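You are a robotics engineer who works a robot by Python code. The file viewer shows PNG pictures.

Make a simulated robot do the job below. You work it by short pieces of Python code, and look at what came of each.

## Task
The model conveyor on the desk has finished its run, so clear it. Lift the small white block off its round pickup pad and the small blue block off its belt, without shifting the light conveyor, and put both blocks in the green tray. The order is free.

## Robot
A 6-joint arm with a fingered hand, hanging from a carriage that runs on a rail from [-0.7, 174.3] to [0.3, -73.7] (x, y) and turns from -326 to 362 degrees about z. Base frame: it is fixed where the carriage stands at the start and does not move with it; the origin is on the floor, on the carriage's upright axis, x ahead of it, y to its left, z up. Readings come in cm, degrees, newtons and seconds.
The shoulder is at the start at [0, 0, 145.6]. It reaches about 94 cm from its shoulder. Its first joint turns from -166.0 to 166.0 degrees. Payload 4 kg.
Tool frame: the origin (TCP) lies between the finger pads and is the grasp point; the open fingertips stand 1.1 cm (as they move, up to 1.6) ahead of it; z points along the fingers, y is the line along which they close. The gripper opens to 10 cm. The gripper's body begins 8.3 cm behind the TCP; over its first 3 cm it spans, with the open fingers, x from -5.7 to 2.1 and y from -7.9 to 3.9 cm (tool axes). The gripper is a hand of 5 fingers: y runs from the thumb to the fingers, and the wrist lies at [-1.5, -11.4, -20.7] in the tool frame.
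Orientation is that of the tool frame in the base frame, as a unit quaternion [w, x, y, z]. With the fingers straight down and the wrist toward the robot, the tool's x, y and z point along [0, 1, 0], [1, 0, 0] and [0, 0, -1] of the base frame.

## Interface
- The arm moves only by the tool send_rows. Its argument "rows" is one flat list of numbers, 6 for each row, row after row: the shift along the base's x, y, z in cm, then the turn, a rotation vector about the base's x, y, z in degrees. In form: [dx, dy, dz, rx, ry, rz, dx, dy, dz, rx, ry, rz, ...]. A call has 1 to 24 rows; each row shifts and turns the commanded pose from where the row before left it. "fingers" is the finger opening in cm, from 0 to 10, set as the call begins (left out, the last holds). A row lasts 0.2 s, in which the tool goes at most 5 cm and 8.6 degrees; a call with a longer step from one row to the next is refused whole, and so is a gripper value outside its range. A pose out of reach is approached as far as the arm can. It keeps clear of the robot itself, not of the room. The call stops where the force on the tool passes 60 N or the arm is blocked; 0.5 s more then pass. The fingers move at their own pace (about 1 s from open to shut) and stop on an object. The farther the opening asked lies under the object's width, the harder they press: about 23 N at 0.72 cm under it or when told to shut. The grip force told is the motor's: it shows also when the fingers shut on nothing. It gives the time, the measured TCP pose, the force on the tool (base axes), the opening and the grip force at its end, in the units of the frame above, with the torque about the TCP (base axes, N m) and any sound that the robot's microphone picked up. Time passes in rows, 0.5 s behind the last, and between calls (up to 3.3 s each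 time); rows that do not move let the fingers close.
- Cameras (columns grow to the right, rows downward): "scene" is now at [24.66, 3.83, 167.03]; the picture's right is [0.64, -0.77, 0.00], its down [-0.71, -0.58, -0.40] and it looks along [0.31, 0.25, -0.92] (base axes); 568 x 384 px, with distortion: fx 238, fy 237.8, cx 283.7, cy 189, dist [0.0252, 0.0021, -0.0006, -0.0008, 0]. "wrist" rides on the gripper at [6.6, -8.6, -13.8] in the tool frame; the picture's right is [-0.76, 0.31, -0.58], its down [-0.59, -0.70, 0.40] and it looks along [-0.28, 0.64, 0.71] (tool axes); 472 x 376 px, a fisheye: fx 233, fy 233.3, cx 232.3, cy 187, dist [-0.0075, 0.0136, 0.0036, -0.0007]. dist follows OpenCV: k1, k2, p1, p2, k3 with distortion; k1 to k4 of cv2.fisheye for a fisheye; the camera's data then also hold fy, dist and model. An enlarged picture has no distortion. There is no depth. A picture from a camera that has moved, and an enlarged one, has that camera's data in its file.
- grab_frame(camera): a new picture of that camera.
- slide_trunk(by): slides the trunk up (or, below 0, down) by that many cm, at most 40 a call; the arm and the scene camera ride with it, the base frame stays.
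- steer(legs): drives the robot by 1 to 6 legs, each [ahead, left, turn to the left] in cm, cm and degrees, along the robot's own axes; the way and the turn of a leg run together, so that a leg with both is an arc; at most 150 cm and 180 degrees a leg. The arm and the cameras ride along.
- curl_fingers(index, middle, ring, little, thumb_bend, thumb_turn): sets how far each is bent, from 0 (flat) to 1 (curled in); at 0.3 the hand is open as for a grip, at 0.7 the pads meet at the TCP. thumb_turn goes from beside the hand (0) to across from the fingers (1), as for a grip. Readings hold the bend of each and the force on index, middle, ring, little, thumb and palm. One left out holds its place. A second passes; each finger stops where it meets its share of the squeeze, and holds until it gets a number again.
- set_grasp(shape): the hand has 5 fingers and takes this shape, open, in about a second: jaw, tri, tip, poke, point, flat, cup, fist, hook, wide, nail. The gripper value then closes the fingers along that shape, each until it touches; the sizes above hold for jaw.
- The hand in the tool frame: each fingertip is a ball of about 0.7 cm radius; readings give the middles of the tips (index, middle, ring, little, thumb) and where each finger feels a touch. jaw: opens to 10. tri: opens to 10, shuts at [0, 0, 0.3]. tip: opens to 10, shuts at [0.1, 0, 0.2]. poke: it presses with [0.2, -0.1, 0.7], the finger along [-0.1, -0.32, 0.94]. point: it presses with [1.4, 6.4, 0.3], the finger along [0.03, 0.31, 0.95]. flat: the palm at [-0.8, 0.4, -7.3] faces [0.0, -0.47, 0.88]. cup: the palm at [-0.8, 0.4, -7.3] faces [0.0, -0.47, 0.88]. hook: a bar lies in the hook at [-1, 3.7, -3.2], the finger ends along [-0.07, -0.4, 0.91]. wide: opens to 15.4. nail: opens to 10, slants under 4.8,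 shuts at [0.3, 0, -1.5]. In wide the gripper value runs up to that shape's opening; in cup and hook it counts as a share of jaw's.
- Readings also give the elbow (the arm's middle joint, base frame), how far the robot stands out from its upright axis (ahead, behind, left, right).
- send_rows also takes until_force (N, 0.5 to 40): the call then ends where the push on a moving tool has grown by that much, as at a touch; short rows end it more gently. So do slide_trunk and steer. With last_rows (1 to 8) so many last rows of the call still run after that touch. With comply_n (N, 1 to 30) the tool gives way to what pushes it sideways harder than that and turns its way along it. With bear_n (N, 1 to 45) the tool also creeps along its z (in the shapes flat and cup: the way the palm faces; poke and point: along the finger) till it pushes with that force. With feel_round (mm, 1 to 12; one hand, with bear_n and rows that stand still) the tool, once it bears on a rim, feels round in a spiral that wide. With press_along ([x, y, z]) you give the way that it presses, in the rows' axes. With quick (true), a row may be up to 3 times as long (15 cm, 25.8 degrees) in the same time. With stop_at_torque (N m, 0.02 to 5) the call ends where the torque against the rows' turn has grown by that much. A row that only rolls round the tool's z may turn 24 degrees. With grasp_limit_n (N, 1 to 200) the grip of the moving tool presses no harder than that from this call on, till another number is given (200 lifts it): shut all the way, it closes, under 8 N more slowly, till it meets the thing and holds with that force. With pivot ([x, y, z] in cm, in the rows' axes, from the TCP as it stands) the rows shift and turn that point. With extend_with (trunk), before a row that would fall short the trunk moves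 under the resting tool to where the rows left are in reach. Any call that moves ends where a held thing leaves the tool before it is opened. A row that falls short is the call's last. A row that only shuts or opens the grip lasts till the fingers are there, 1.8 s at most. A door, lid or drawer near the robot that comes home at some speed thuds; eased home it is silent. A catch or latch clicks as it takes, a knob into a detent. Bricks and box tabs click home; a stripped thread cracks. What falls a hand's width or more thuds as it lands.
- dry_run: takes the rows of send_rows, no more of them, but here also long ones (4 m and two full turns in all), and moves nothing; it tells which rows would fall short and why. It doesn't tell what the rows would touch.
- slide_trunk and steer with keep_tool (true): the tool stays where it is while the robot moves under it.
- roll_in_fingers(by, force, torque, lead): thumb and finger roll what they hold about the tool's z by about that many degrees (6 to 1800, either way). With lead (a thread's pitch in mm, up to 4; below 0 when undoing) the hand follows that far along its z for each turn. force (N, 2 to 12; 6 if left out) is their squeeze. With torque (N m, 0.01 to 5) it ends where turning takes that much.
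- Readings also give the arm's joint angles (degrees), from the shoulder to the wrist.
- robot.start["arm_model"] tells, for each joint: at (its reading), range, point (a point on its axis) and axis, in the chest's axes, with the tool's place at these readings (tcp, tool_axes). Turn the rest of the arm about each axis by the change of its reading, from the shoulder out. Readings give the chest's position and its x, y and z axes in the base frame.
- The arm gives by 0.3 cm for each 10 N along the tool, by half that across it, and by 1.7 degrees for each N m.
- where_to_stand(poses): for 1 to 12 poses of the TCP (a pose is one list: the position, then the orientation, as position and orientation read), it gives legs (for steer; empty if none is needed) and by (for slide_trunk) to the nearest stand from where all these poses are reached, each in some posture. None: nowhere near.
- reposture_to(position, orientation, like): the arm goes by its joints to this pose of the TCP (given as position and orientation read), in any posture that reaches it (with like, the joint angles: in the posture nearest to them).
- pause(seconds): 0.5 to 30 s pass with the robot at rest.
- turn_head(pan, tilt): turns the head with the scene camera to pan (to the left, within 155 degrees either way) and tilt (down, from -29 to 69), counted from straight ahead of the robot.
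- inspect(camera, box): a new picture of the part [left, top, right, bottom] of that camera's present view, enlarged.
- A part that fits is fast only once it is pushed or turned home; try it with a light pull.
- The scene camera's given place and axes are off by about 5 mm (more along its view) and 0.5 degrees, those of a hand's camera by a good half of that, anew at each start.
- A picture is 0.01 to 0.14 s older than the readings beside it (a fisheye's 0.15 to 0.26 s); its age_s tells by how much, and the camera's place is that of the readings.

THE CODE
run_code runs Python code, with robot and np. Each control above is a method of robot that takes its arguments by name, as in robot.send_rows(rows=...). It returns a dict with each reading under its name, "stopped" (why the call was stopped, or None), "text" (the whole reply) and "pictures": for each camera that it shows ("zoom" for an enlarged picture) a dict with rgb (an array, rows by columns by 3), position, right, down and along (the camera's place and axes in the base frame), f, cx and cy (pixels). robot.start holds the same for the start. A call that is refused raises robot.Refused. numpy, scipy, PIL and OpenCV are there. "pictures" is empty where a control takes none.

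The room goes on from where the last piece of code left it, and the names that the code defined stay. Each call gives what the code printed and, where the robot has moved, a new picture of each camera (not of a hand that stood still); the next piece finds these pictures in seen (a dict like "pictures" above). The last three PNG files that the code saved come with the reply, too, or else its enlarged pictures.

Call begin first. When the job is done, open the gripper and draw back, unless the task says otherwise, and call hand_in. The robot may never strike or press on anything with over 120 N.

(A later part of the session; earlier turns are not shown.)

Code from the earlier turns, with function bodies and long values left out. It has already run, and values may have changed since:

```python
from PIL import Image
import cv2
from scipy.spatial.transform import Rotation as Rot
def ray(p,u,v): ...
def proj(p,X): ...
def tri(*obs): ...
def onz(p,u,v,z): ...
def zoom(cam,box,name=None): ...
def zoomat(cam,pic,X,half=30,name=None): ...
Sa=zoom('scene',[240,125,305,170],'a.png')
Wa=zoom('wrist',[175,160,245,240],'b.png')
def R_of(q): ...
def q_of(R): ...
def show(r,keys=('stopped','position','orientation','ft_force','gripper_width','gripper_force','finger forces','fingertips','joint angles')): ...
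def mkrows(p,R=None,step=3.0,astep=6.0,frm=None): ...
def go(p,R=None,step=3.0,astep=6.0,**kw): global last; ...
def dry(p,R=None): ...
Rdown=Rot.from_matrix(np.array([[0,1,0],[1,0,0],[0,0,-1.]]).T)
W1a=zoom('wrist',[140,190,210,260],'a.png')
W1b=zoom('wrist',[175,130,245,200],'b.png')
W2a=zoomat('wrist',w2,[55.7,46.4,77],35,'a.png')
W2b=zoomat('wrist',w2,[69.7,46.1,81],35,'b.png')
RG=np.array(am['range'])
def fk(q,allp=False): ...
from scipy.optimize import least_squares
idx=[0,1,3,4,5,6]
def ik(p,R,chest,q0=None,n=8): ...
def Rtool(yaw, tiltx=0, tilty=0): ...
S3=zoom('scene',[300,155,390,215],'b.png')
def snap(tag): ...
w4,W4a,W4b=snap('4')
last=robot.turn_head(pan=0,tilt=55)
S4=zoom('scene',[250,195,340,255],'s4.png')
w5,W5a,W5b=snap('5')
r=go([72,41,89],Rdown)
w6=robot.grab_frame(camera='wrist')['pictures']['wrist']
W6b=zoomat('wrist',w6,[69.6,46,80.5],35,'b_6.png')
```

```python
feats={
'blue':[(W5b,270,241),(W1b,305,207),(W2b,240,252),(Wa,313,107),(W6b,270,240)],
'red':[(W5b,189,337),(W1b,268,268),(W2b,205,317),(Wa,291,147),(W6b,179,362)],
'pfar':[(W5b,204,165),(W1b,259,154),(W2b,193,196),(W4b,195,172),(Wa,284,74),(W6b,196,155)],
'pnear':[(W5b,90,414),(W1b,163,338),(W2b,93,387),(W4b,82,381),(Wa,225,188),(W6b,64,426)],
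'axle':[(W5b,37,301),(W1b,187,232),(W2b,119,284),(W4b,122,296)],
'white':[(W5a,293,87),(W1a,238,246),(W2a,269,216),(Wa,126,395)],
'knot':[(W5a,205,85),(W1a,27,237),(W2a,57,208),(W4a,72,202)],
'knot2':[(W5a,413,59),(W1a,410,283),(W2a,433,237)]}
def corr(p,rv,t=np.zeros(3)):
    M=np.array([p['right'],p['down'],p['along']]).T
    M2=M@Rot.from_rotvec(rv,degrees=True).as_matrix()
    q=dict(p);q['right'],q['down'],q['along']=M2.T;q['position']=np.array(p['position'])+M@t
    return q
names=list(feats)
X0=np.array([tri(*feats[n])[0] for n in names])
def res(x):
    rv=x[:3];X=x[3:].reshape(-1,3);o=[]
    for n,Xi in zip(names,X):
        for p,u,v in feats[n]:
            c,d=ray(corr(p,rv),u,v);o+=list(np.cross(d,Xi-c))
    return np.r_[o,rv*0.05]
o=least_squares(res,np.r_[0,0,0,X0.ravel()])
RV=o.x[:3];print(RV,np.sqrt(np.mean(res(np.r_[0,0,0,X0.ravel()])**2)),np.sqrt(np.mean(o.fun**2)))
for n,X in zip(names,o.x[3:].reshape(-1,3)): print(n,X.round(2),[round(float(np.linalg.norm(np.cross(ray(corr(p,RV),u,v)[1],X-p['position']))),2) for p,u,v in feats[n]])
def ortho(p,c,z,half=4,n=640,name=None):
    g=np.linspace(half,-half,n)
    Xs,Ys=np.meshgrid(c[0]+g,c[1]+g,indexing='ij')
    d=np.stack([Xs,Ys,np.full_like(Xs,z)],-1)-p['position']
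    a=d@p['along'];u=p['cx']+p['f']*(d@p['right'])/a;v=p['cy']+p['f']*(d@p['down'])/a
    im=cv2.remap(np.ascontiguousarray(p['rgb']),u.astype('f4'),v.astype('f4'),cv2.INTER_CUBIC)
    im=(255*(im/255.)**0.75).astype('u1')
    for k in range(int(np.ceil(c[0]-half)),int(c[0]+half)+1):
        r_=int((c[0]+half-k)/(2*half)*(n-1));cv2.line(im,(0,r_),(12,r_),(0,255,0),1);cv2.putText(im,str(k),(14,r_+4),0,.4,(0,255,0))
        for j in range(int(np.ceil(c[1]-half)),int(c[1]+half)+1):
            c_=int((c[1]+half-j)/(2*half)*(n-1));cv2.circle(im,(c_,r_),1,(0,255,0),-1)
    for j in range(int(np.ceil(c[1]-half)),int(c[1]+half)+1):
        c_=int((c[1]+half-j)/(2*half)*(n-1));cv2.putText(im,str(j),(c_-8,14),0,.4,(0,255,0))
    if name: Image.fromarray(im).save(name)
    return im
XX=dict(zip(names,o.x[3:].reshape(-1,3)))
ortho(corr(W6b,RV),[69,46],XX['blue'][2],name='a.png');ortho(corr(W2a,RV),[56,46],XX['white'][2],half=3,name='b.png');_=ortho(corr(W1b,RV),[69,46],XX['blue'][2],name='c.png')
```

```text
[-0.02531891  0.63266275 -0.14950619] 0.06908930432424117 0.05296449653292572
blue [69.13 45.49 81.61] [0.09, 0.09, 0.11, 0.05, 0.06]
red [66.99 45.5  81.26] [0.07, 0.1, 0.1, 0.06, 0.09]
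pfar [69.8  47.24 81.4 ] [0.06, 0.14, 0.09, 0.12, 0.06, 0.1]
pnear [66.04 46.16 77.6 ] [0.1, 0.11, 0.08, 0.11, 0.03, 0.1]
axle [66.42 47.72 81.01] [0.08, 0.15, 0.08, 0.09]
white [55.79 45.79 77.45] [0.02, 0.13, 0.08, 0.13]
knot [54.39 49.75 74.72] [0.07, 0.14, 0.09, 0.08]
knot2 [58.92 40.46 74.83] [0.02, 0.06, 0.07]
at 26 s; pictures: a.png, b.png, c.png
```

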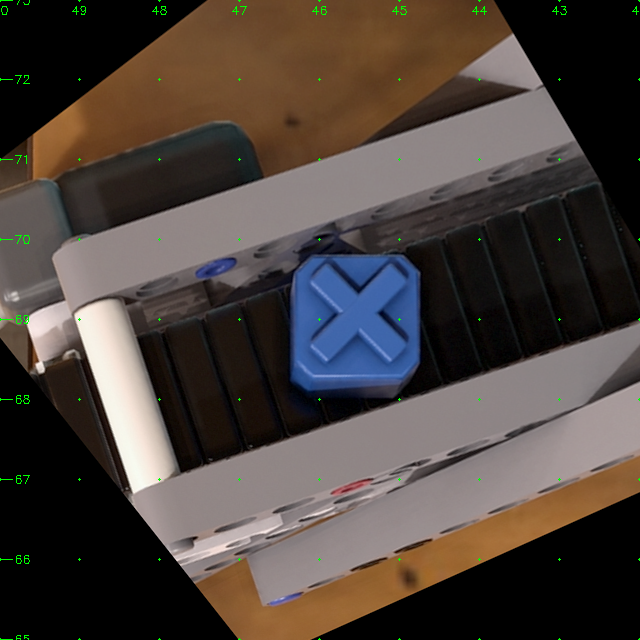

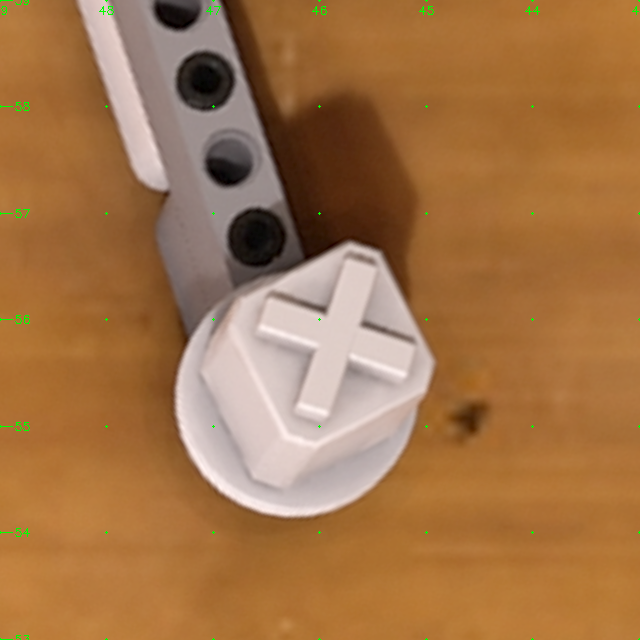

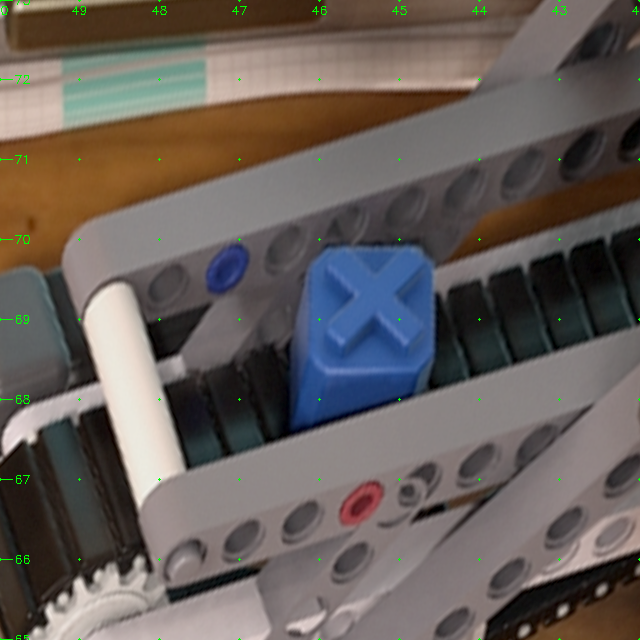

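```python
def Rt(yaw,lean=0,rock=0):
    # yaw of tool y; lean about the closing axis (fingers forward, +x side); rock about tool x
    R=Rot.from_euler('z',yaw,degrees=True)*Rdown
    sg=1 if R.as_matrix()[0,0]>=0 else -1
    return R*Rot.from_euler('y',sg*lean,degrees=True)*Rot.from_euler('x',rock,degrees=True)
print(Rt(100,20).as_matrix().round(2),Rt(-80,20).as_matrix().round(2))
B=np.array([69.2,45.6,81.3])
def stand(p,R,sg):
    Rm=R.as_matrix()
    def f(x):
        q=np.zeros(7);q[idx]=x[:6];P,M=fk(q)
        return np.r_[P+np.array([-0.2,x[6],x[7]])-p,20*Rot.from_matrix(M@Rm.T).as_rotvec(),0.002*(x[2]-40)]
    lo=np.r_[RG[idx,0]+4,-60,92];hi=np.r_[RG[idx,1]-4,160,148]
    o=least_squares(f,np.array([0,60,20,-50*sg,-50,0,45-12*sg,120.]),bounds=(lo,hi),max_nfev=80)
    return round(float(np.linalg.norm(o.fun[:6])),2),list(map(int,o.x.round()))
for yaw in (90,100,107,-90,-80,-73,-65):
    for lean in (0,5,10,15,20,25):
        print(yaw,lean,stand(B,Rt(yaw,lean),np.sign(yaw)))
r=go([60,40,95],Rdown,fingers=2.4);show(r)
robot.pause(seconds=1)
Z=zoom('wrist',[180,180,290,290],'a.png')
```

```text
[[-0.93 -0.17  0.34]
 [-0.16  0.98  0.06]
 [-0.34 -0.   -0.94]] [[ 0.93  0.17  0.34]
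 [ 0.16 -0.98  0.06]
 [ 0.34  0.   -0.94]]
90 0 (4.08, [0, 80, 6, -69, -52, -21, 28, 111])
90 5 (2.8, [0, 80, 6, -68, -51, -24, 28, 110])
90 10 (1.54, [0, 80, 6, -67, -50, -27, 27, 110])
90 15 (0.66, [-3, 74, 6, -56, -45, -39, 25, 117])
90 20 (0.83, [-7, 61, 29, -56, -48, -34, 21, 119])
90 25 (0.0, [-5, 60, 37, -62, -50, -29, 22, 117])
100 0 (5.62, [0, 79, 6, -71, -53, -28, 28, 112])
100 5 (4.37, [0, 80, 6, -70, -52, -30, 28, 111])
100 10 (3.14, [0, 80, 6, -70, -50, -33, 27, 110])
100 15 (1.93, [0, 80, 6, -70, -49, -35, 27, 109])
100 20 (0.74, [0, 81, 6, -70, -47, -38, 26, 109])
100 25 (0.0, [0, 75, 18, -74, -47, -33, 25, 109])
107 0 (6.66, [0, 79, 6, -72, -54, -34, 29, 112])
107 5 (5.45, [0, 79, 6, -72, -53, -36, 28, 112])
107 10 (4.26, [0, 80, 6, -72, -51, -38, 27, 111])
107 15 (3.09, [0, 80, 6, -72, -49, -40, 27, 110])
107 20 (1.95, [0, 81, 6, -72, -47, -42, 26, 109])
107 25 (0.84, [0, 81, 6, -72, -45, -44, 25, 108])
-90 0 (2.6, [0, 79, 6, 74, -52, 17, 64, 111])
-90 5 (1.32, [0, 80, 6, 73, -51, 20, 64, 111])
-90 10 (0.05, [0, 80, 6, 72, -51, 23, 64, 110])
-90 15 (0.85, [8, 60, 28, 56, -49, 30, 72, 121])
-90 20 (0.07, [9, 58, 31, 56, -48, 33, 73, 121])
-90 25 (0.0, [14, 54, 40, 51, -49, 33, 78, 120])
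-80 0 (1.02, [0, 80, 6, 71, -52, 10, 63, 111])
-80 5 (0.0, [0, 76, 14, 73, -53, 9, 64, 111])
-80 10 (0.22, [7, 61, 25, 55, -50, 23, 70, 122])
-80 15 (0.11, [19, 69, 6, 33, -38, 37, 81, 123])
-80 20 (1.14, [9, 55, 36, 52, -50, 27, 71, 122])
-80 25 (0.0, [12, 45, 40, 36, -42, 42, 72, 130])
-73 0 (0.0, [0, 79, 8, 70, -52, 5, 63, 111])
-73 5 (0.25, [6, 62, 23, 54, -50, 16, 68, 123])
-73 10 (0.05, [11, 64, 6, 36, -37, 35, 72, 128])
-73 15 (0.0, [5, 48, 40, 47, -49, 26, 66, 128])
-73 20 (0.0, [8, 44, 40, 37, -44, 37, 67, 131])
-73 25 (0.06, [-17, 47, 56, 75, -51, 20, 44, 120])
-65 0 (0.24, [4, 62, 22, 53, -50, 9, 66, 123])
-65 5 (0.13, [17, 64, 19, 36, -47, 16, 78, 123])
-65 10 (1.77, [4, 58, 29, 52, -51, 14, 65, 123])
-65 15 (0.0, [5, 44, 40, 36, -46, 30, 63, 132])
-65 20 (0.0, [-7, 40, 40, 40, -42, 41, 51, 135])
-65 25 (0.0, [-11, 38, 40, 39, -38, 48, 46, 136])
{'stopped': None, 'position': [59.95, 40.06, 95.19], 'orientation': [0.003, 0.707, 0.707, -0.003], 'ft_force': [0.8, -0.3, -0.7], 'gripper_width': 2.9, 'gripper_force': 4.7, 'finger forces': [0.0, 0.0, 0.0, 0.1, 0.0, 0.0], 'fingertips': [[0.12, 1.95, 0.43], [-0.94, -1.13, -3.19], [-2.44, -1.75, -4.08], [-3.3, -1.62, -4.92], [-0.02, -2.65, 0.32]], 'joint angles': [5.5, 21.7, 0.0, 91.7, -12.9, -76.0, 7.7]}
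at 29 s; pictures: scene, wrist, a.png
```

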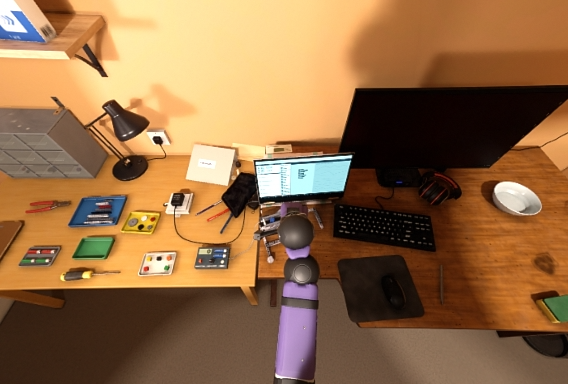

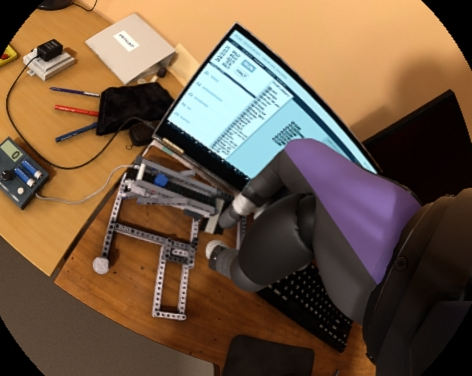

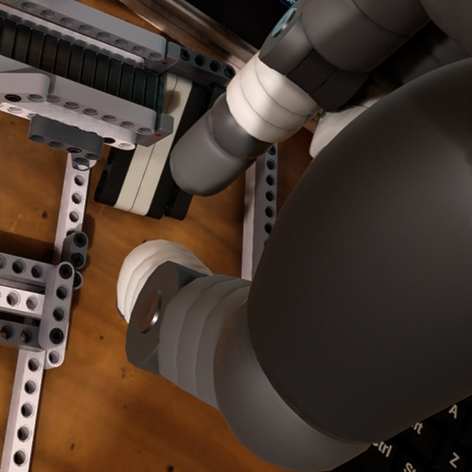

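```python
last=robot.pause(seconds=0.5);show(last)
r=go([58,42,112],Rdown);show(r)
Rp=Rot.from_euler('y',-25,degrees=True)*Rot.from_matrix(np.array([[0,0,1],[0.6,-0.8,0],[0.8,0.6,0]]).T)
print(ik([60,42,128],Rp,np.array(last['chest position'])))
print(dry([60,42,128],Rp))
```

```text
{'stopped': None, 'position': [59.99, 40.08, 95.16], 'orientation': [0.002, 0.707, 0.707, -0.003], 'ft_force': [-0.7, -0.3, 0.9], 'gripper_width': 2.21, 'gripper_force': 0.0, 'finger forces': [0.0, 0.1, 0.1, 0.1, 0.0, 0.0], 'fingertips': [[0.04, 1.92, 0.39], [-0.84, -1.15, -3.27], [-2.35, -1.58, -4.06], [-3.3, -1.62, -4.92], [-0.03, -1.88, 0.28]], 'joint angles': [5.6, 21.8, 0.0, 91.4, -13.2, -76.1, 8.0]}
{'stopped': None, 'position': [59.19, 41.07, 102.5], 'orientation': [0.001, 0.707, 0.707, 0.001], 'ft_force': [-0.7, 0.3, -0.6], 'gripper_width': 2.22, 'gripper_force': 0.0, 'finger forces': [0.0, 0.0, 0.0, 0.1, 0.0, 0.0], 'fingertips': [[0.04, 1.92, 0.39], [-0.84, -1.15, -3.27], [-2.35, -1.58, -4.06], [-3.3, -1.62, -4.92], [-0.02, -2.0, 0.3]], 'joint angles': [11.8, 34.8, 0.0, 91.2, -84.5, -82.8, 74.8]}
time_s: 30.9
position: [59.19, 41.07, 102.5]
orientation: [0.001, 0.707, 0.707, 0.001]
ft_force: [-0.7, 0.3, -0.6]
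torque: [0.03, -0.03, 0.03]
gripper_width: 2.22
gripper_force: 0.0
shape: tip
bend: [0.59, 0.91, 0.94, 0.96, 0.61, 1.0]
finger forces: [0.0, 0.0, 0.0, 0.1, 0.0, 0.0]
fingertips: [[0.04, 1.92, 0.39], [-0.84, -1.15, -3.27], [-2.35, -1.58, -4.06], [-3.3, -1.62, -4.92], [-0.02, -2.0, 0.3]]
joint angles: [11.8, 34.8, 0.0, 91.2, -84.5, -82.8, 74.8]
elbow: [23.65, 36.61, 111.1]
out of reach, approached as far as the arm can: row 3 (row 3: joint 4 at its end (1 is at the shoulder); short by 1.1 cm and 0.0 degrees)
joints allow a turn about the tool's z of: [0.0, 0.0]
trunk travel left (down, up): [-50.8, 9.2]
robot x, y, heading: [-0.3, 41.78, -0.2]
stands out: [63.5, 9.4, 9.4, 14.6]
chest position: [-0.23, 41.88, 139.47]
chest axes: [[1.0, -0.0041, -0.0001], [0.0041, 1.0, 0.0], [0.0001, 0.0, 1.0]]
head pan, tilt: [-0.1, 55.0]
[array([  6.,   9., 111.,  -5.,  -5.,  93.])]
every row is in reach
fingertips at the last pose, as now bent (base frame): [[61.3, 40.5, 128.7], [57.4, 40.8, 125.8], [57.2, 40.6, 124.1], [57.0, 40.2, 123.0], [59.1, 43.6, 127.7]]
at 31 s; pictures: scene, wrist
```

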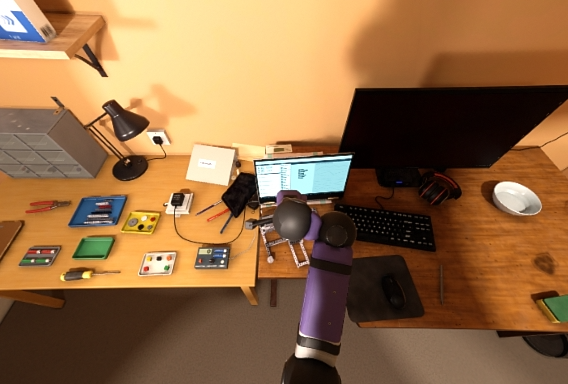

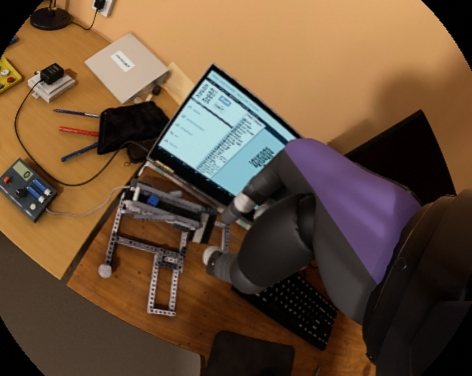

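```python
r=go([60,42,128],Rp);show(r)
last=robot.pause(seconds=0.5);show(last)
sp=robot.grab_frame(camera='scene')['pictures']['scene']
P1=zoomat('scene',sp,np.array(last['position'])+Rp.apply([0,0,-2]),32,'a.png')
def overlay(p,r,name,n=None):
    im=np.ascontiguousarray(p['rgb']).copy();R=R_of(r['orientation'])
    for t in r['fingertips']:
        X=np.array(r['position'])+R.apply(t);u,v=proj(p,X)
        rad=0.7*p['f']/((X-p['position'])@p['along'])
        cv2.circle(im,(int(u),int(v)),int(rad),(0,255,0),1)
    Image.fromarray(im).save(name)
overlay(P1,last,'b.png')
```

```text
{'stopped': None, 'position': [59.87, 41.99, 127.97], 'orientation': [-0.168, 0.508, 0.268, 0.801], 'ft_force': [-0.7, 0.5, 0.1], 'gripper_width': 2.22, 'gripper_force': 0.0, 'finger forces': [0.0, 0.0, 0.0, 0.0, 0.0, 0.0], 'fingertips': [[0.04, 1.92, 0.39], [-0.84, -1.15, -3.27], [-2.35, -1.58, -4.06], [-3.3, -1.62, -4.92], [-0.02, -2.0, 0.3]], 'joint angles': [5.5, 9.0, 0.0, 111.2, -5.2, -4.9, 92.8]}
{'stopped': None, 'position': [59.87, 42.0, 127.95], 'orientation': [-0.168, 0.509, 0.268, 0.8], 'ft_force': [0.0, 0.1, 0.3], 'gripper_width': 2.22, 'gripper_force': 0.0, 'finger forces': [0.1, 0.0, 0.0, 0.1, 0.0, 0.0], 'fingertips': [[0.04, 1.92, 0.39], [-0.84, -1.15, -3.27], [-2.35, -1.58, -4.06], [-3.3, -1.62, -4.92], [-0.02, -2.0, 0.3]], 'joint angles': [5.5, 9.0, 0.0, 111.2, -5.2, -4.9, 92.7]}
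at 36 s; pictures: scene, wrist, a.png, b.png
```

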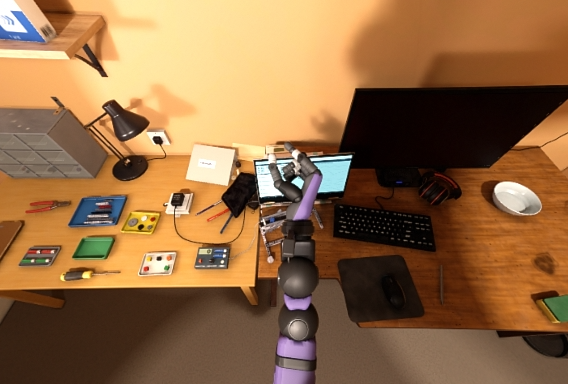

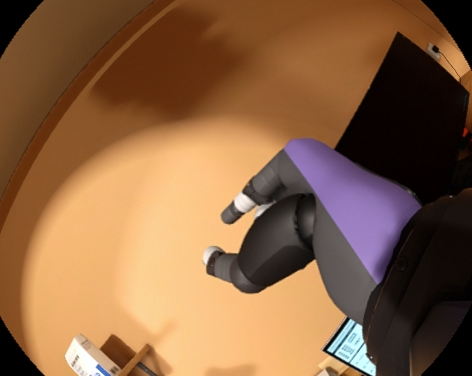

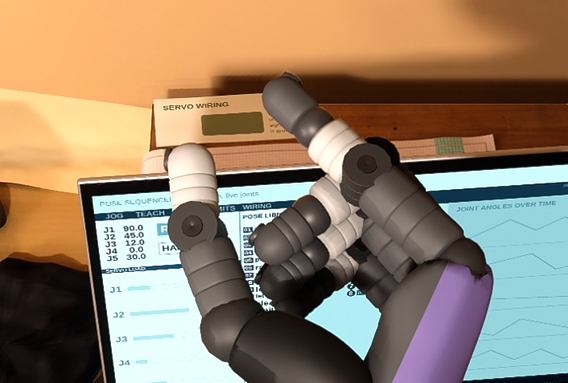

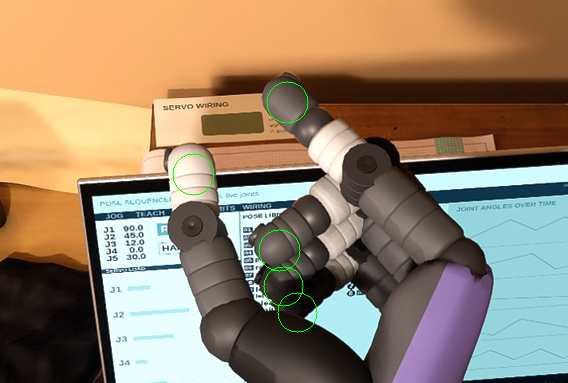

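```python
def prof(r,n=360,half=5.0):
    p=zoomat('scene',sp,np.array(r['position'])+Rp.apply([0,-1,-1]),30)
    R=R_of(r['orientation']);g=np.linspace(-half,half,n)
    Y,Zz=np.meshgrid(g-1,g-2)
    d=np.array(r['position'])+R.apply(np.stack([0*Y,Y,Zz],-1).reshape(-1,3)).reshape(n,n,3)-p['position']
    a=d@p['along'];u=p['cx']+p['f']*(d@p['right'])/a;v=p['cy']+p['f']*(d@p['down'])/a
    im=cv2.remap(np.ascontiguousarray(p['rgb']),u.astype('f4'),v.astype('f4'),cv2.INTER_CUBIC)
    for t in (r['fingertips'][0],r['fingertips'][4]):
        cv2.circle(im,(int((t[1]+1+half)/2/half*n),int((t[2]+2+half)/2/half*n)),int(.7/2/half*n),(0,255,0),1)
    return im
ims=[prof(last)]
for ib,tb in [(0.64,0.56),(0.7,0.5),(0.76,0.44),(0.82,0.38),(0.5,0.7)]:
    robot.curl_fingers(index=ib,thumb_bend=tb);last=robot.pause(seconds=0.5)
    print(ib,tb,last['bend'],last['fingertips'][0],last['fingertips'][4],last['finger forces'])
    ims.append(prof(last))
Image.fromarray(np.vstack([np.hstack(ims[:3]),np.hstack(ims[3:])])).save('a.png')
```

```text
0.64 0.56 [0.63, 0.91, 0.94, 0.96, 0.58, 1.0] [0.69, 1.42, 0.36] [-0.09, -2.53, 0.36] [0.0, 0.0, 0.0, 0.1, 0.1, 0.0]
0.7 0.5 [0.7, 0.91, 0.94, 0.96, 0.54, 1.0] [0.62, 0.85, 0.17] [-0.19, -3.17, 0.3] [0.0, 0.0, 0.1, 0.0, 0.1, 0.0]
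0.76 0.44 [0.76, 0.91, 0.94, 0.96, 0.44, 1.0] [0.58, -0.24, -0.27] [-0.28, -4.01, 0.31] [0.0, 0.1, 0.0, 0.0, 0.0, 0.0]
0.82 0.38 [0.82, 0.91, 0.94, 0.96, 0.38, 1.0] [0.5, -1.24, -1.14] [-0.39, -4.73, 0.29] [0.0, 0.0, 0.0, 0.1, 0.1, 0.0]
0.5 0.7 [0.5, 0.91, 0.94, 0.96, 0.71, 1.0] [0.61, 3.15, 0.42] [0.05, -0.87, 0.38] [0.0, 0.0, 0.0, 0.0, 0.0, 0.0]
at 44 s; pictures: scene, wrist, a.png
```

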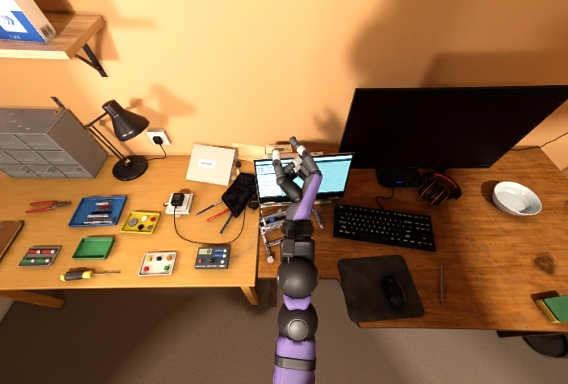

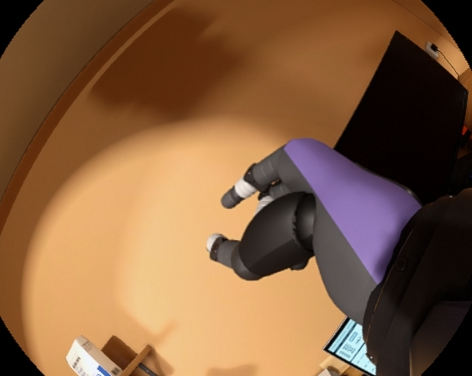

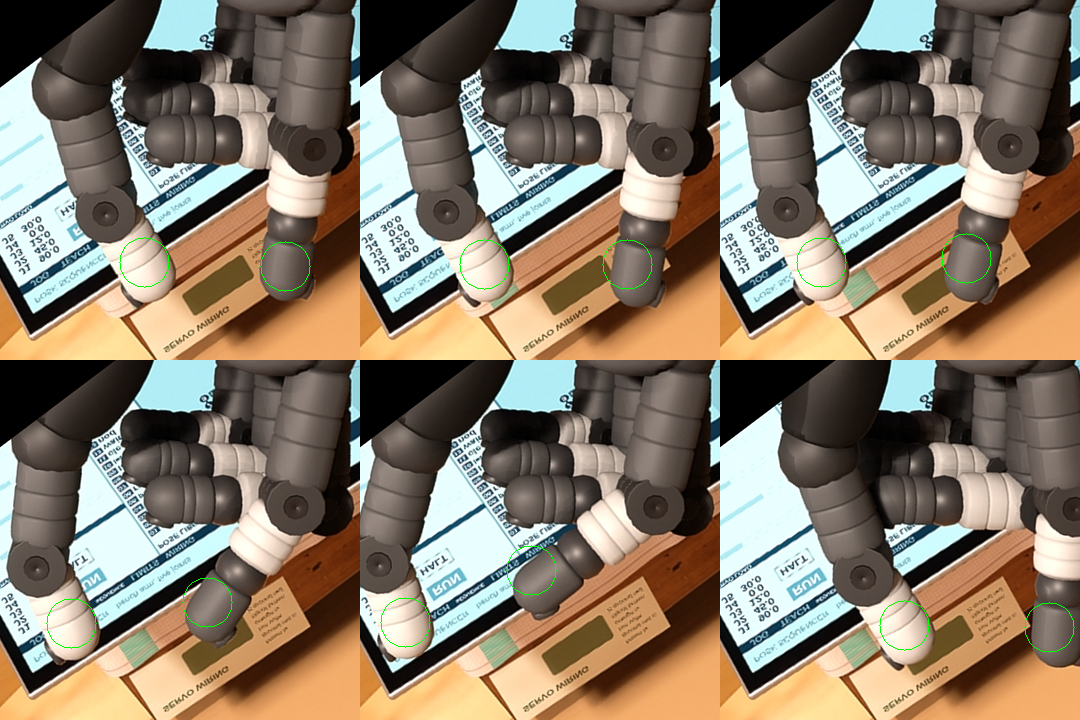

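```python
last=robot.set_grasp(shape='tip')
Rw=Rt(-63,0)
for cy in (48,55,62):
    for cz in (139,130,122):
        print(cy,cz,[[list(map(int,x)) for x in ik(p,Rw,np.array([-.2,cy,cz]),q0=[0,40,0,50,50,-50,0])] for p in ([55.8,45.9,76.5],[55.8,45.9,90],[62,42,90],[67,45,88])])
print(dry([56,40,98],Rt(-40,10)))
```

```text
48 139 [[[-16, 33, 39, 59, -46, 26]], [], [[-11, 43, 47, 74, -53, 0]], []]
48 130 [[[-17, 33, 58, 81, -53, -1]], [], [], [[-13, 58, 29, 73, -52, 4]]]
48 122 [[], [], [], []]
55 139 [[[-8, 30, 45, 55, -46, 21]], [], [[-4, 42, 50, 69, -54, -2]], [[-5, 57, 13, 50, -43, 25]]]
55 130 [[[-9, 30, 62, 76, -54, -4]], [], [], [[-7, 55, 36, 71, -53, -2]]]
55 122 [[], [], [], []]
62 139 [[[1, 29, 46, 48, -45, 18]], [[-1, 32, 69, 79, -56, -18]], [[4, 41, 50, 61, -54, -2]], [[2, 57, 15, 45, -42, 22]]]
62 130 [[[-1, 29, 64, 68, -54, -5]], [], [[3, 47, 58, 81, -58, -25]], [[0, 54, 38, 65, -54, -3]]]
62 122 [[], [], [], [[0, 60, 42, 80, -57, -20]]]
would fall short: row 4 (row 4: joint 4 at its end (1 is at the shoulder); short by 1.5 cm and 6.0 degrees; the last pose is in reach with the trunk moved by -5.0 cm; with extend_with the robot looks for a place from which the rows are in reach)
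fingertips at the last pose, as now bent (base frame): [[60.3, 36.3, 98.2], [54.3, 39.5, 101.1], [52.9, 38.5, 101.7], [52.2, 37.7, 102.3], [51.7, 43.6, 97.7]]
at 44 s; pictures: scene, wrist
```

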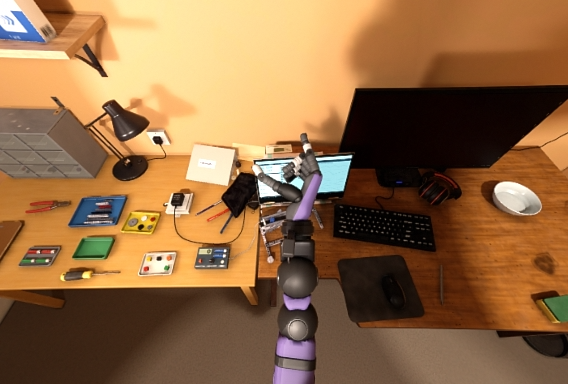

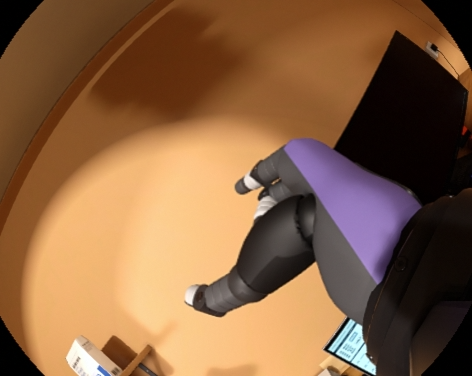

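```python
last=robot.steer(legs=[[0,24,0]]);show(last);print(last['chest position'])
t=dry([60,56,98],Rt(-55,15));print(t)
if t.startswith('every'):
    r=go([60,56,98],Rt(-55,15),fingers=3.2);show(r)
    t=dry([58,46,91],Rw);print(t)
    if t.startswith('every'):
        r=go([58,46,91],Rw);show(r)
last=robot.pause(seconds=0.5)
```

```text
{'stopped': None, 'position': [59.8, 66.52, 127.98], 'orientation': [-0.172, 0.507, 0.265, 0.802], 'ft_force': [0.5, 0.3, -0.2], 'gripper_width': 9.91, 'gripper_force': 0.1, 'finger forces': [0.1, 0.0, 0.1, 0.0, 0.0, 0.0], 'fingertips': [[-0.01, 5.56, -0.1], [-0.83, -1.19, -3.26], [-2.35, -1.58, -4.06], [-3.3, -1.62, -4.92], [-0.02, -5.88, 0.34]], 'joint angles': [5.3, 9.0, 0.0, 111.2, -4.7, -4.9, 93.1]}
[-0.26, 66.32, 139.52]
every row is in reach
fingertips at the last pose, as now bent (base frame): [[63.2, 51.4, 98.1], [58.0, 56.0, 100.9], [56.4, 55.3, 101.3], [55.5, 54.7, 101.9], [56.8, 60.8, 97.7]]
{'stopped': None, 'position': [60.05, 56.04, 98.0], 'orientation': [-0.041, 0.945, 0.299, 0.126], 'ft_force': [0.0, -1.4, -0.7], 'gripper_width': 3.23, 'gripper_force': 0.1, 'finger forces': [0.0, 0.0, 0.0, 0.0, 0.0, 0.0], 'fingertips': [[-0.05, 2.18, 0.44], [-0.83, -1.19, -3.26], [-2.36, -1.79, -4.12], [-3.4, -1.65, -4.89], [0.02, -2.46, 0.39]], 'joint angles': [-3.1, 30.2, 0.0, 85.7, 74.7, -65.7, -17.4]}
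every row is in reach
fingertips at the last pose, as now bent (base frame): [[59.0, 43.9, 90.7], [56.6, 46.6, 94.3], [55.1, 46.3, 95.2], [54.2, 45.8, 96.0], [56.9, 48.0, 90.8]]
{'stopped': None, 'position': [57.91, 45.74, 90.97], 'orientation': [0.001, 0.972, 0.233, -0.001], 'ft_force': [0.2, 0.9, 0.1], 'gripper_width': 3.23, 'gripper_force': 0.1, 'finger forces': [0.1, 0.0, 0.0, 0.0, 0.0, 0.0], 'fingertips': [[-0.05, 2.18, 0.44], [-0.83, -1.19, -3.26], [-2.36, -1.79, -4.12], [-3.4, -1.65, -4.89], [0.02, -2.46, 0.39]], 'joint angles': [4.0, 35.2, 0.0, 63.2, 69.7, -56.5, -13.3]}
at 52 s; pictures: scene, wrist
```

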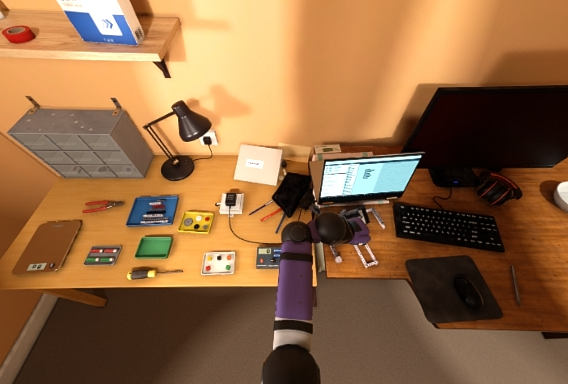

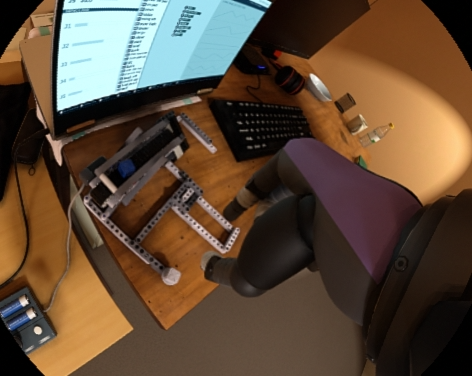

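```python
def zat(X,half,name=None):
    wp=robot.grab_frame(camera='wrist')['pictures']['wrist']
    u,v=proj(wp,X);p=zoom('wrist',[u-half,v-half,u+half,v+half],name);p['pose']=(last['position'],last['orientation'],last['fingertips']);return p
W7a=zat(XX['white'],40,'a.png');W7b=zat([68.5,46.5,81],40,'b.png')
t=dry([65.5,42,86.5],Rt(-70,0));print(t)
if t.startswith('every'):
    r=go([65.5,42,86.5],Rt(-70,0),step=2);show(r)
    last=robot.pause(seconds=0.7)
    W8b=zat([68.5,46.5,81],45,'c.png');W8a=zat(XX['white'],40)
```

```text
would fall short: row 1 (row 1: the arm is stretched; short by 1.5 cm and 1.0 degrees; the last pose is in reach with the trunk moved by -15.0 cm; with extend_with the robot looks for a place from which the rows are in reach)
fingertips at the last pose, as now bent (base frame): [[66.3, 40.1, 86.2], [64.3, 43.0, 89.8], [62.7, 42.9, 90.7], [61.8, 42.5, 91.5], [64.7, 44.4, 86.3]]
at 52 s; pictures: scene, wrist, a.png, b.png
```

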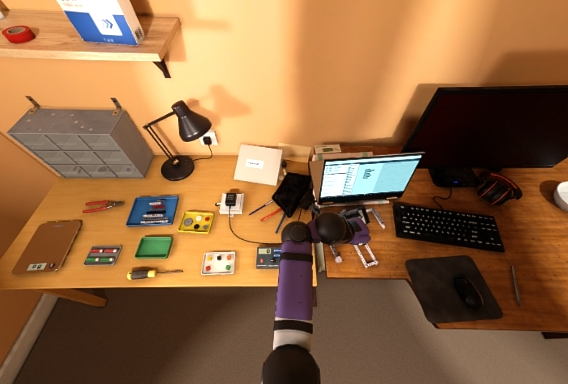

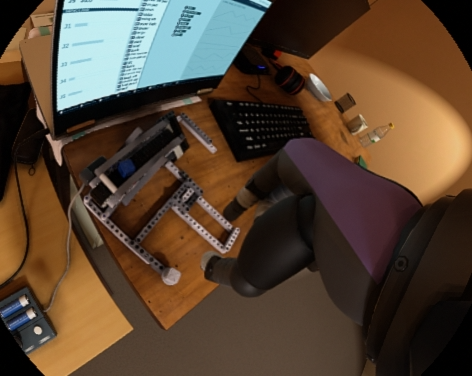

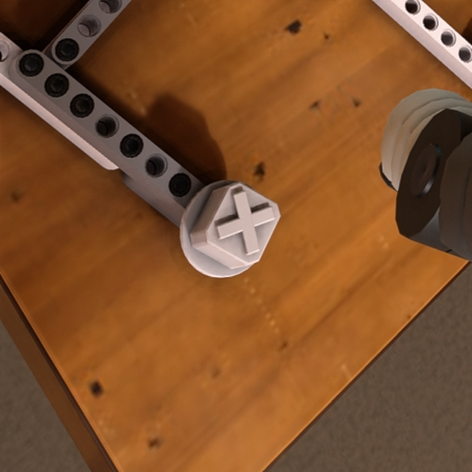

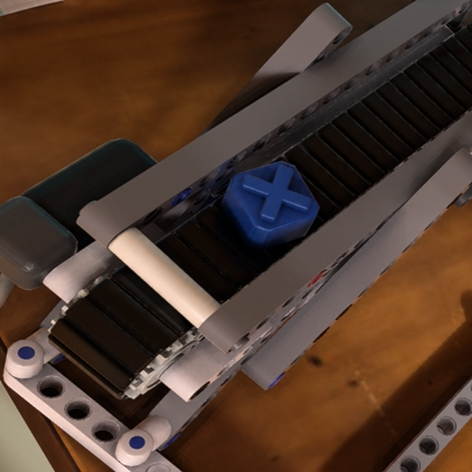

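```python
print(dry([55.8,45.9,76.5],Rw))
r=go([55.8,45.9,82],Rw,step=2);last=robot.pause(seconds=0.7);show(last)
W9a=zat(XX['white'],40,'a.png');W9b=zat([68.0,46.5,81],45,'b.png')
print(proj(corr(W9a,RV),XX['white']),proj(corr(W7a,RV),XX['white']),proj(corr(W7b,RV),XX['blue']),proj(corr(W9b,RV),XX['blue']))
```

```text
every row is in reach
fingertips at the last pose, as now bent (base frame): [[56.8, 44.1, 76.2], [54.5, 46.7, 79.8], [52.9, 46.5, 80.7], [52.1, 45.9, 81.5], [54.8, 48.2, 76.3]]
{'stopped': None, 'position': [55.76, 45.96, 81.92], 'orientation': [0.001, 0.972, 0.233, -0.001], 'ft_force': [0.5, 0.0, -1.3], 'gripper_width': 3.23, 'gripper_force': 0.1, 'finger forces': [0.1, 0.1, 0.0, 0.0, 0.1, 0.0], 'fingertips': [[-0.05, 2.18, 0.44], [-0.83, -1.19, -3.26], [-2.36, -1.79, -4.12], [-3.4, -1.65, -4.89], [0.02, -2.46, 0.39]], 'joint angles': [5.1, 28.7, 0.0, 56.8, 53.2, -50.4, 5.7]}
[231.78183423 216.51203809] [244.42253215 209.01228981] [282.81867568 189.58327888] [286.39987718 196.96393404]
at 54 s; pictures: scene, wrist, a.png, b.png
```

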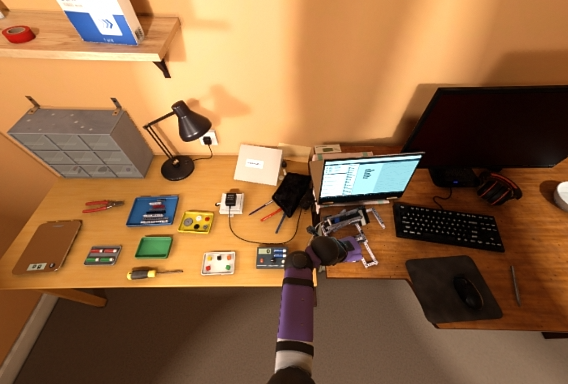

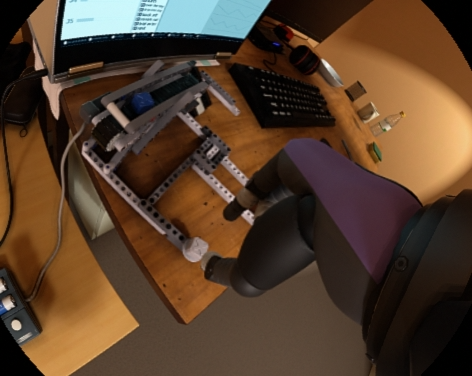

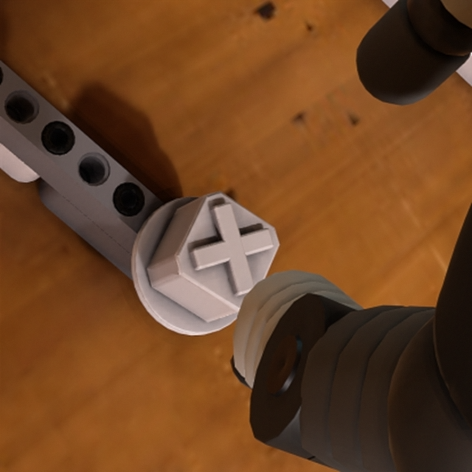

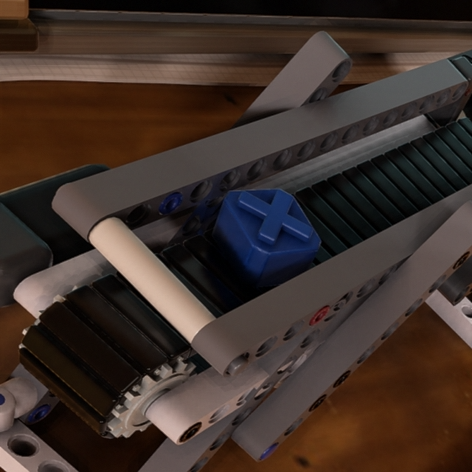

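```python
feats['white']+= [(W9a,233,247),(W7a,246,222)]
feats['knot']+=[(W7a,96,387)]
feats['knot2']+=[(W9a,265,11),(W7a,293,27)]
feats['blue']+=[(W7b,276,192),(W9b,278,216)]
feats['red']+=[(W7b,318,279),(W9b,319,316)]
feats['pfar']+=[(W7b,181,196),(W9b,171,203)]
feats['pnear']+=[(W7b,277,381),(W9b,269,451)]
feats['axle']+=[(W9b,237,364)]
feats['pin1']=[(W9a,129,198),(W7a,181,184),(W1a,233,202),(W2a,261,166),(Wa,122,366)]
feats['pin3']=[(W9a,57,137),(W7a,131,145),(W1a,245,144),(W2a,271,106),(Wa,127,327)]
feats['knot3']=[(W9a,230,194),(W7a,260,171),(W1a,270,309),(W2a,297,271),(Wa,143,437)]
def vid(p): return tuple(np.round(p['position'],1))
def bundle(verbose=True):
    global RV,TV,XX,VP
    names=list(feats);vs=sorted({vid(p) for n in names for p,_,_ in feats[n]})
    X0=np.array([tri(*feats[n])[0] for n in names]);nv=len(vs)
    obs=[(i,vs.index(vid(p)),np.array([p['right'],p['down'],p['along']]).T,np.array(p['position']),np.array([(u-p['cx'])/p['f'],(v-p['cy'])/p['f'],1]),p['f']) for i,n in enumerate(names) for p,u,v in feats[n]]
    I=np.array([o[0] for o in obs]);V=np.array([o[1] for o in obs]);M=np.array([o[2] for o in obs]);C=np.array([o[3] for o in obs]);D=np.array([o[4] for o in obs]);F=np.array([o[5] for o in obs])
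    D/=np.linalg.norm(D,axis=1)[:,None]
    def res(x,raw=False):
        rv,t=x[:3],x[3:6];vp=x[6:6+6*nv].reshape(nv,6);X=x[6+6*nv:].reshape(-1,3)
        d=Rot.from_rotvec(rv+vp[V,:3],degrees=True).apply(D);d=np.einsum('nij,nj->ni',M,d)
        c=C+np.einsum('nij,nj->ni',M,t+vp[V,3:]);e=X[I]-c
        r=np.cross(d,e/np.linalg.norm(e,axis=1)[:,None])*F[:,None]/1.5
        if raw: return np.linalg.norm(r,axis=1)*1.5
        return np.r_[r.ravel(),rv/0.3,t/0.25,vp[:,:3].ravel()/0.1,vp[:,3:].ravel()/0.05]
    o=least_squares(res,np.r_[np.zeros(6+6*nv),X0.ravel()],loss='soft_l1',f_scale=2)
    RV,TV=o.x[:3],o.x[3:6];VP=dict(zip(vs,o.x[6:6+6*nv].reshape(nv,6)));XX=dict(zip(names,o.x[6+6*nv:].reshape(-1,3)))
    sd=np.sqrt(np.diag(np.linalg.inv(o.jac.T@o.jac)));e=res(o.x,True)
    if verbose:
        print('mount',RV.round(2),TV.round(2),sd[:6].round(2))
        for k,v in VP.items(): print(np.array(k),v.round(2))
        for i,n in enumerate(names): print(n,XX[n].round(2),sd[6+6*nv+3*i:][:3].round(2),e[I==i].round(1))
def cc(p):
    v=VP.get(vid(p),np.zeros(6));return corr(p,RV+v[:3],TV+v[3:])
bundle()
```

```text
mount [-0.11  0.14  0.04] [ 0.01 -0.09  0.05] [0.14 0.15 0.2  0.16 0.14 0.19]
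[ 32.8  58.6 121.2] [ 0.05  0.11  0.01  0.03 -0.02  0.02]
[ 41.4  52.5 108.7] [-0.01 -0.14 -0.02 -0.05  0.01 -0.09]
[ 43.1  55.  108.4] [-0.08 -0.01 -0.02 -0.01  0.04  0.02]
[ 51.3  60.7 105.9] [-0.05 -0.01  0.01 -0.01  0.02  0.01]
[57.8 56.8 95.6] [ 0.07 -0.01  0.05  0.01 -0.08 -0.03]
[ 59.5  44.5 104.6] [ 0.01 -0.03  0.04 -0.02 -0.01 -0.  ]
[ 60.1  56.5 104.7] [-0.07  0.02 -0.08  0.    0.07  0.03]
[ 63.2  47.6 102.5] [ 0.07  0.08  0.02  0.04 -0.04  0.04]
blue [69.28 45.68 81.2 ] [0.07 0.08 0.28] [0.3 2.  1.9 1.5 0.5 1.9 2.8]
red [67.14 45.71 80.77] [0.07 0.08 0.28] [0.3 0.7 1.7 0.6 0.7 0.8 1.6]
pfar [69.94 47.46 80.98] [0.07 0.08 0.28] [0.8 1.5 1.4 0.6 0.2 0.6 1.2 1.2]
pnear [66.08 46.4  77.21] [0.07 0.08 0.28] [1.1 0.5 0.3 0.6 1.7 0.5 0.7 0.4]
axle [66.4  47.98 80.74] [0.07 0.08 0.27] [0.7 1.8 0.3 0.5 0.4]
white [55.64 46.13 77.46] [0.07 0.07 0.27] [1.1 1.  0.6 2.2 0.2 0.2]
knot [54.3  50.06 74.5 ] [0.07 0.08 0.29] [0.6 1.1 0.8 0.9 0.6]
knot2 [58.84 40.75 74.43] [0.07 0.09 0.29] [0.4 0.9 1.3 0.8 0.6]
pin1 [57.2  46.5  76.06] [0.07 0.08 0.28] [0.6 0.4 0.3 0.4 1.4]
pin3 [58.73 47.02 76.03] [0.07 0.08 0.28] [0.8 0.2 0.8 0.1 0.5]
knot3 [56.06 43.89 74.44] [0.07 0.08 0.28] [3.8 1.8 1.5 1.5 1.2]
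at 54 s; pictures: none, as the robot has not moved
```

```python
def tips(r=None):
    r=r or last;R=R_of(r['orientation']);return [(np.array(r['position'])+R.apply(r['fingertips'][i])).round(2) for i in (0,4)]
def brief(r=None):
    r=r or last;t=tips(r);print(r['stopped'],r['position'],'F',r['ft_force'],'ff',r['finger forces'],'w',r['gripper_width'],r['gripper_force'],'idx',t[0],'thb',t[1])
def rel(d,n=1,rest=2,**kw):
    global last
    last=robot.send_rows(rows=[float(x)/n for x in list(d)+[0,0,0]]*n+[0.]*6*rest,**kw);return last
r=go([54.4,41.5,81],Rw,step=2,fingers=2.4);rel([0,0,0]);brief()
r=go([54.4,41.5,76.4],Rw,step=1,until_force=4);rel([0,0,0]);brief()
for i in range(14):
    rel([0,0,-0.1]);brief()
    if max(last['finger forces'])>0.6 or last['ft_force'][2]>2: break
print(last['text'])
Z=zat(last['position'],45,'a.png')
```

```text
None [54.51, 41.62, 81.17] F [0.7, 1.0, 0.1] ff [0.0, 0.0, 0.1, 0.1, 0.0, 0.1] w 2.83 0.0 idx [55.42 39.86 80.92] thb [53.6  43.37 80.95]
None [54.56, 41.61, 76.47] F [0.2, 0.3, -0.3] ff [0.0, 0.1, 0.0, 0.0, 0.1, 0.0] w 2.83 0.1 idx [55.47 39.85 76.21] thb [53.64 43.35 76.26]
None [54.53, 41.51, 76.32] F [-0.5, 0.0, -0.1] ff [0.0, 0.0, 0.0, 0.0, 0.0, 0.0] w 2.83 0.2 idx [55.44 39.75 76.06] thb [53.61 43.25 76.11]
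None [54.4, 41.48, 76.29] F [-0.1, -0.8, -1.1] ff [0.1, 0.0, 0.0, 0.0, 0.0, 0.0] w 2.83 0.0 idx [55.31 39.72 76.03] thb [53.48 43.22 76.08]
None [54.41, 41.31, 76.24] F [-0.7, 0.9, 0.9] ff [0.1, 0.1, 0.0, 0.1, 0.7, 0.0] w 2.83 0.3 idx [55.32 39.55 75.98] thb [53.5  43.06 76.03]
time_s: 62.1
position: [54.41, 41.31, 76.24]
orientation: [-0.003, 0.972, 0.234, 0.0]
ft_force: [-0.7, 0.9, 0.9]
mean force: [-0.14, 0.37, 0.53]
torque: [0.02, 0.0, -0.03]
gripper_width: 2.83
gripper_force: 0.3
shape: tip
bend: [0.6, 0.91, 0.93, 0.95, 0.59, 1.0]
finger forces: [0.1, 0.1, 0.0, 0.1, 0.7, 0.0]
fingertips: [[0.01, 1.98, 0.25], [-0.96, -1.17, -3.18], [-2.36, -1.73, -4.06], [-3.3, -1.54, -5.0], [-0.02, -1.97, 0.22]]
touch: [-, -, -, -, [0.34, -2.19, 1.28]]
joint angles: [12.4, 29.7, 0.0, 44.3, 38.0, -41.8, 16.6]
elbow: [21.13, 61.74, 109.11]
joints allow a turn about the tool's z of: [10.0, -80.0]
trunk travel left (down, up): [-50.8, 9.2]
robot x, y, heading: [-0.09, 66.21, -0.2]
stands out: [58.7, 9.4, 9.4, 30.0]
chest position: [-0.2, 66.42, 139.44]
chest axes: [[1.0, -0.0033, 0.0], [0.0033, 1.0, 0.0], [0.0, 0.0, 1.0]]
head pan, tilt: [-0.1, 55.0]
at 62 s; pictures: scene, wrist, a.png
```

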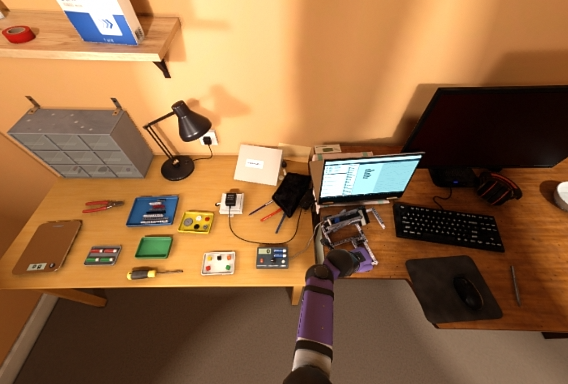

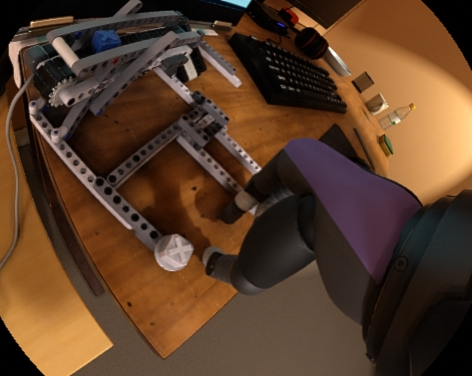

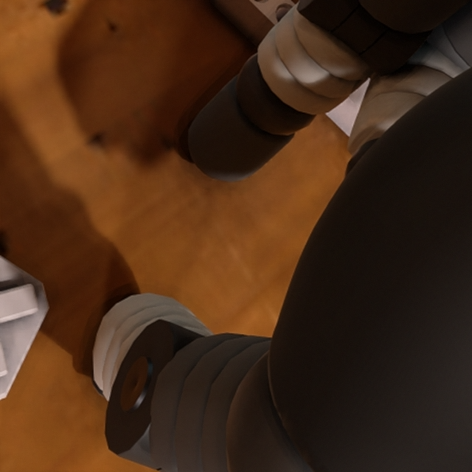

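```python
W10a=zat(XX['white']+[0,0,0.2],40,'a.png');W10b=zat([67.5,46.5,81],45,'b.png')
rel([0,0,4.5],n=3);brief()
```

```text
None [54.44, 41.36, 80.62] F [-0.3, -1.2, 0.6] ff [0.0, 0.0, 0.1, 0.0, 0.1, 0.1] w 2.62 0.0 idx [55.35 39.6  80.36] thb [53.51 43.12 80.35]
at 63 s; pictures: scene, wrist, a.png, b.png
```

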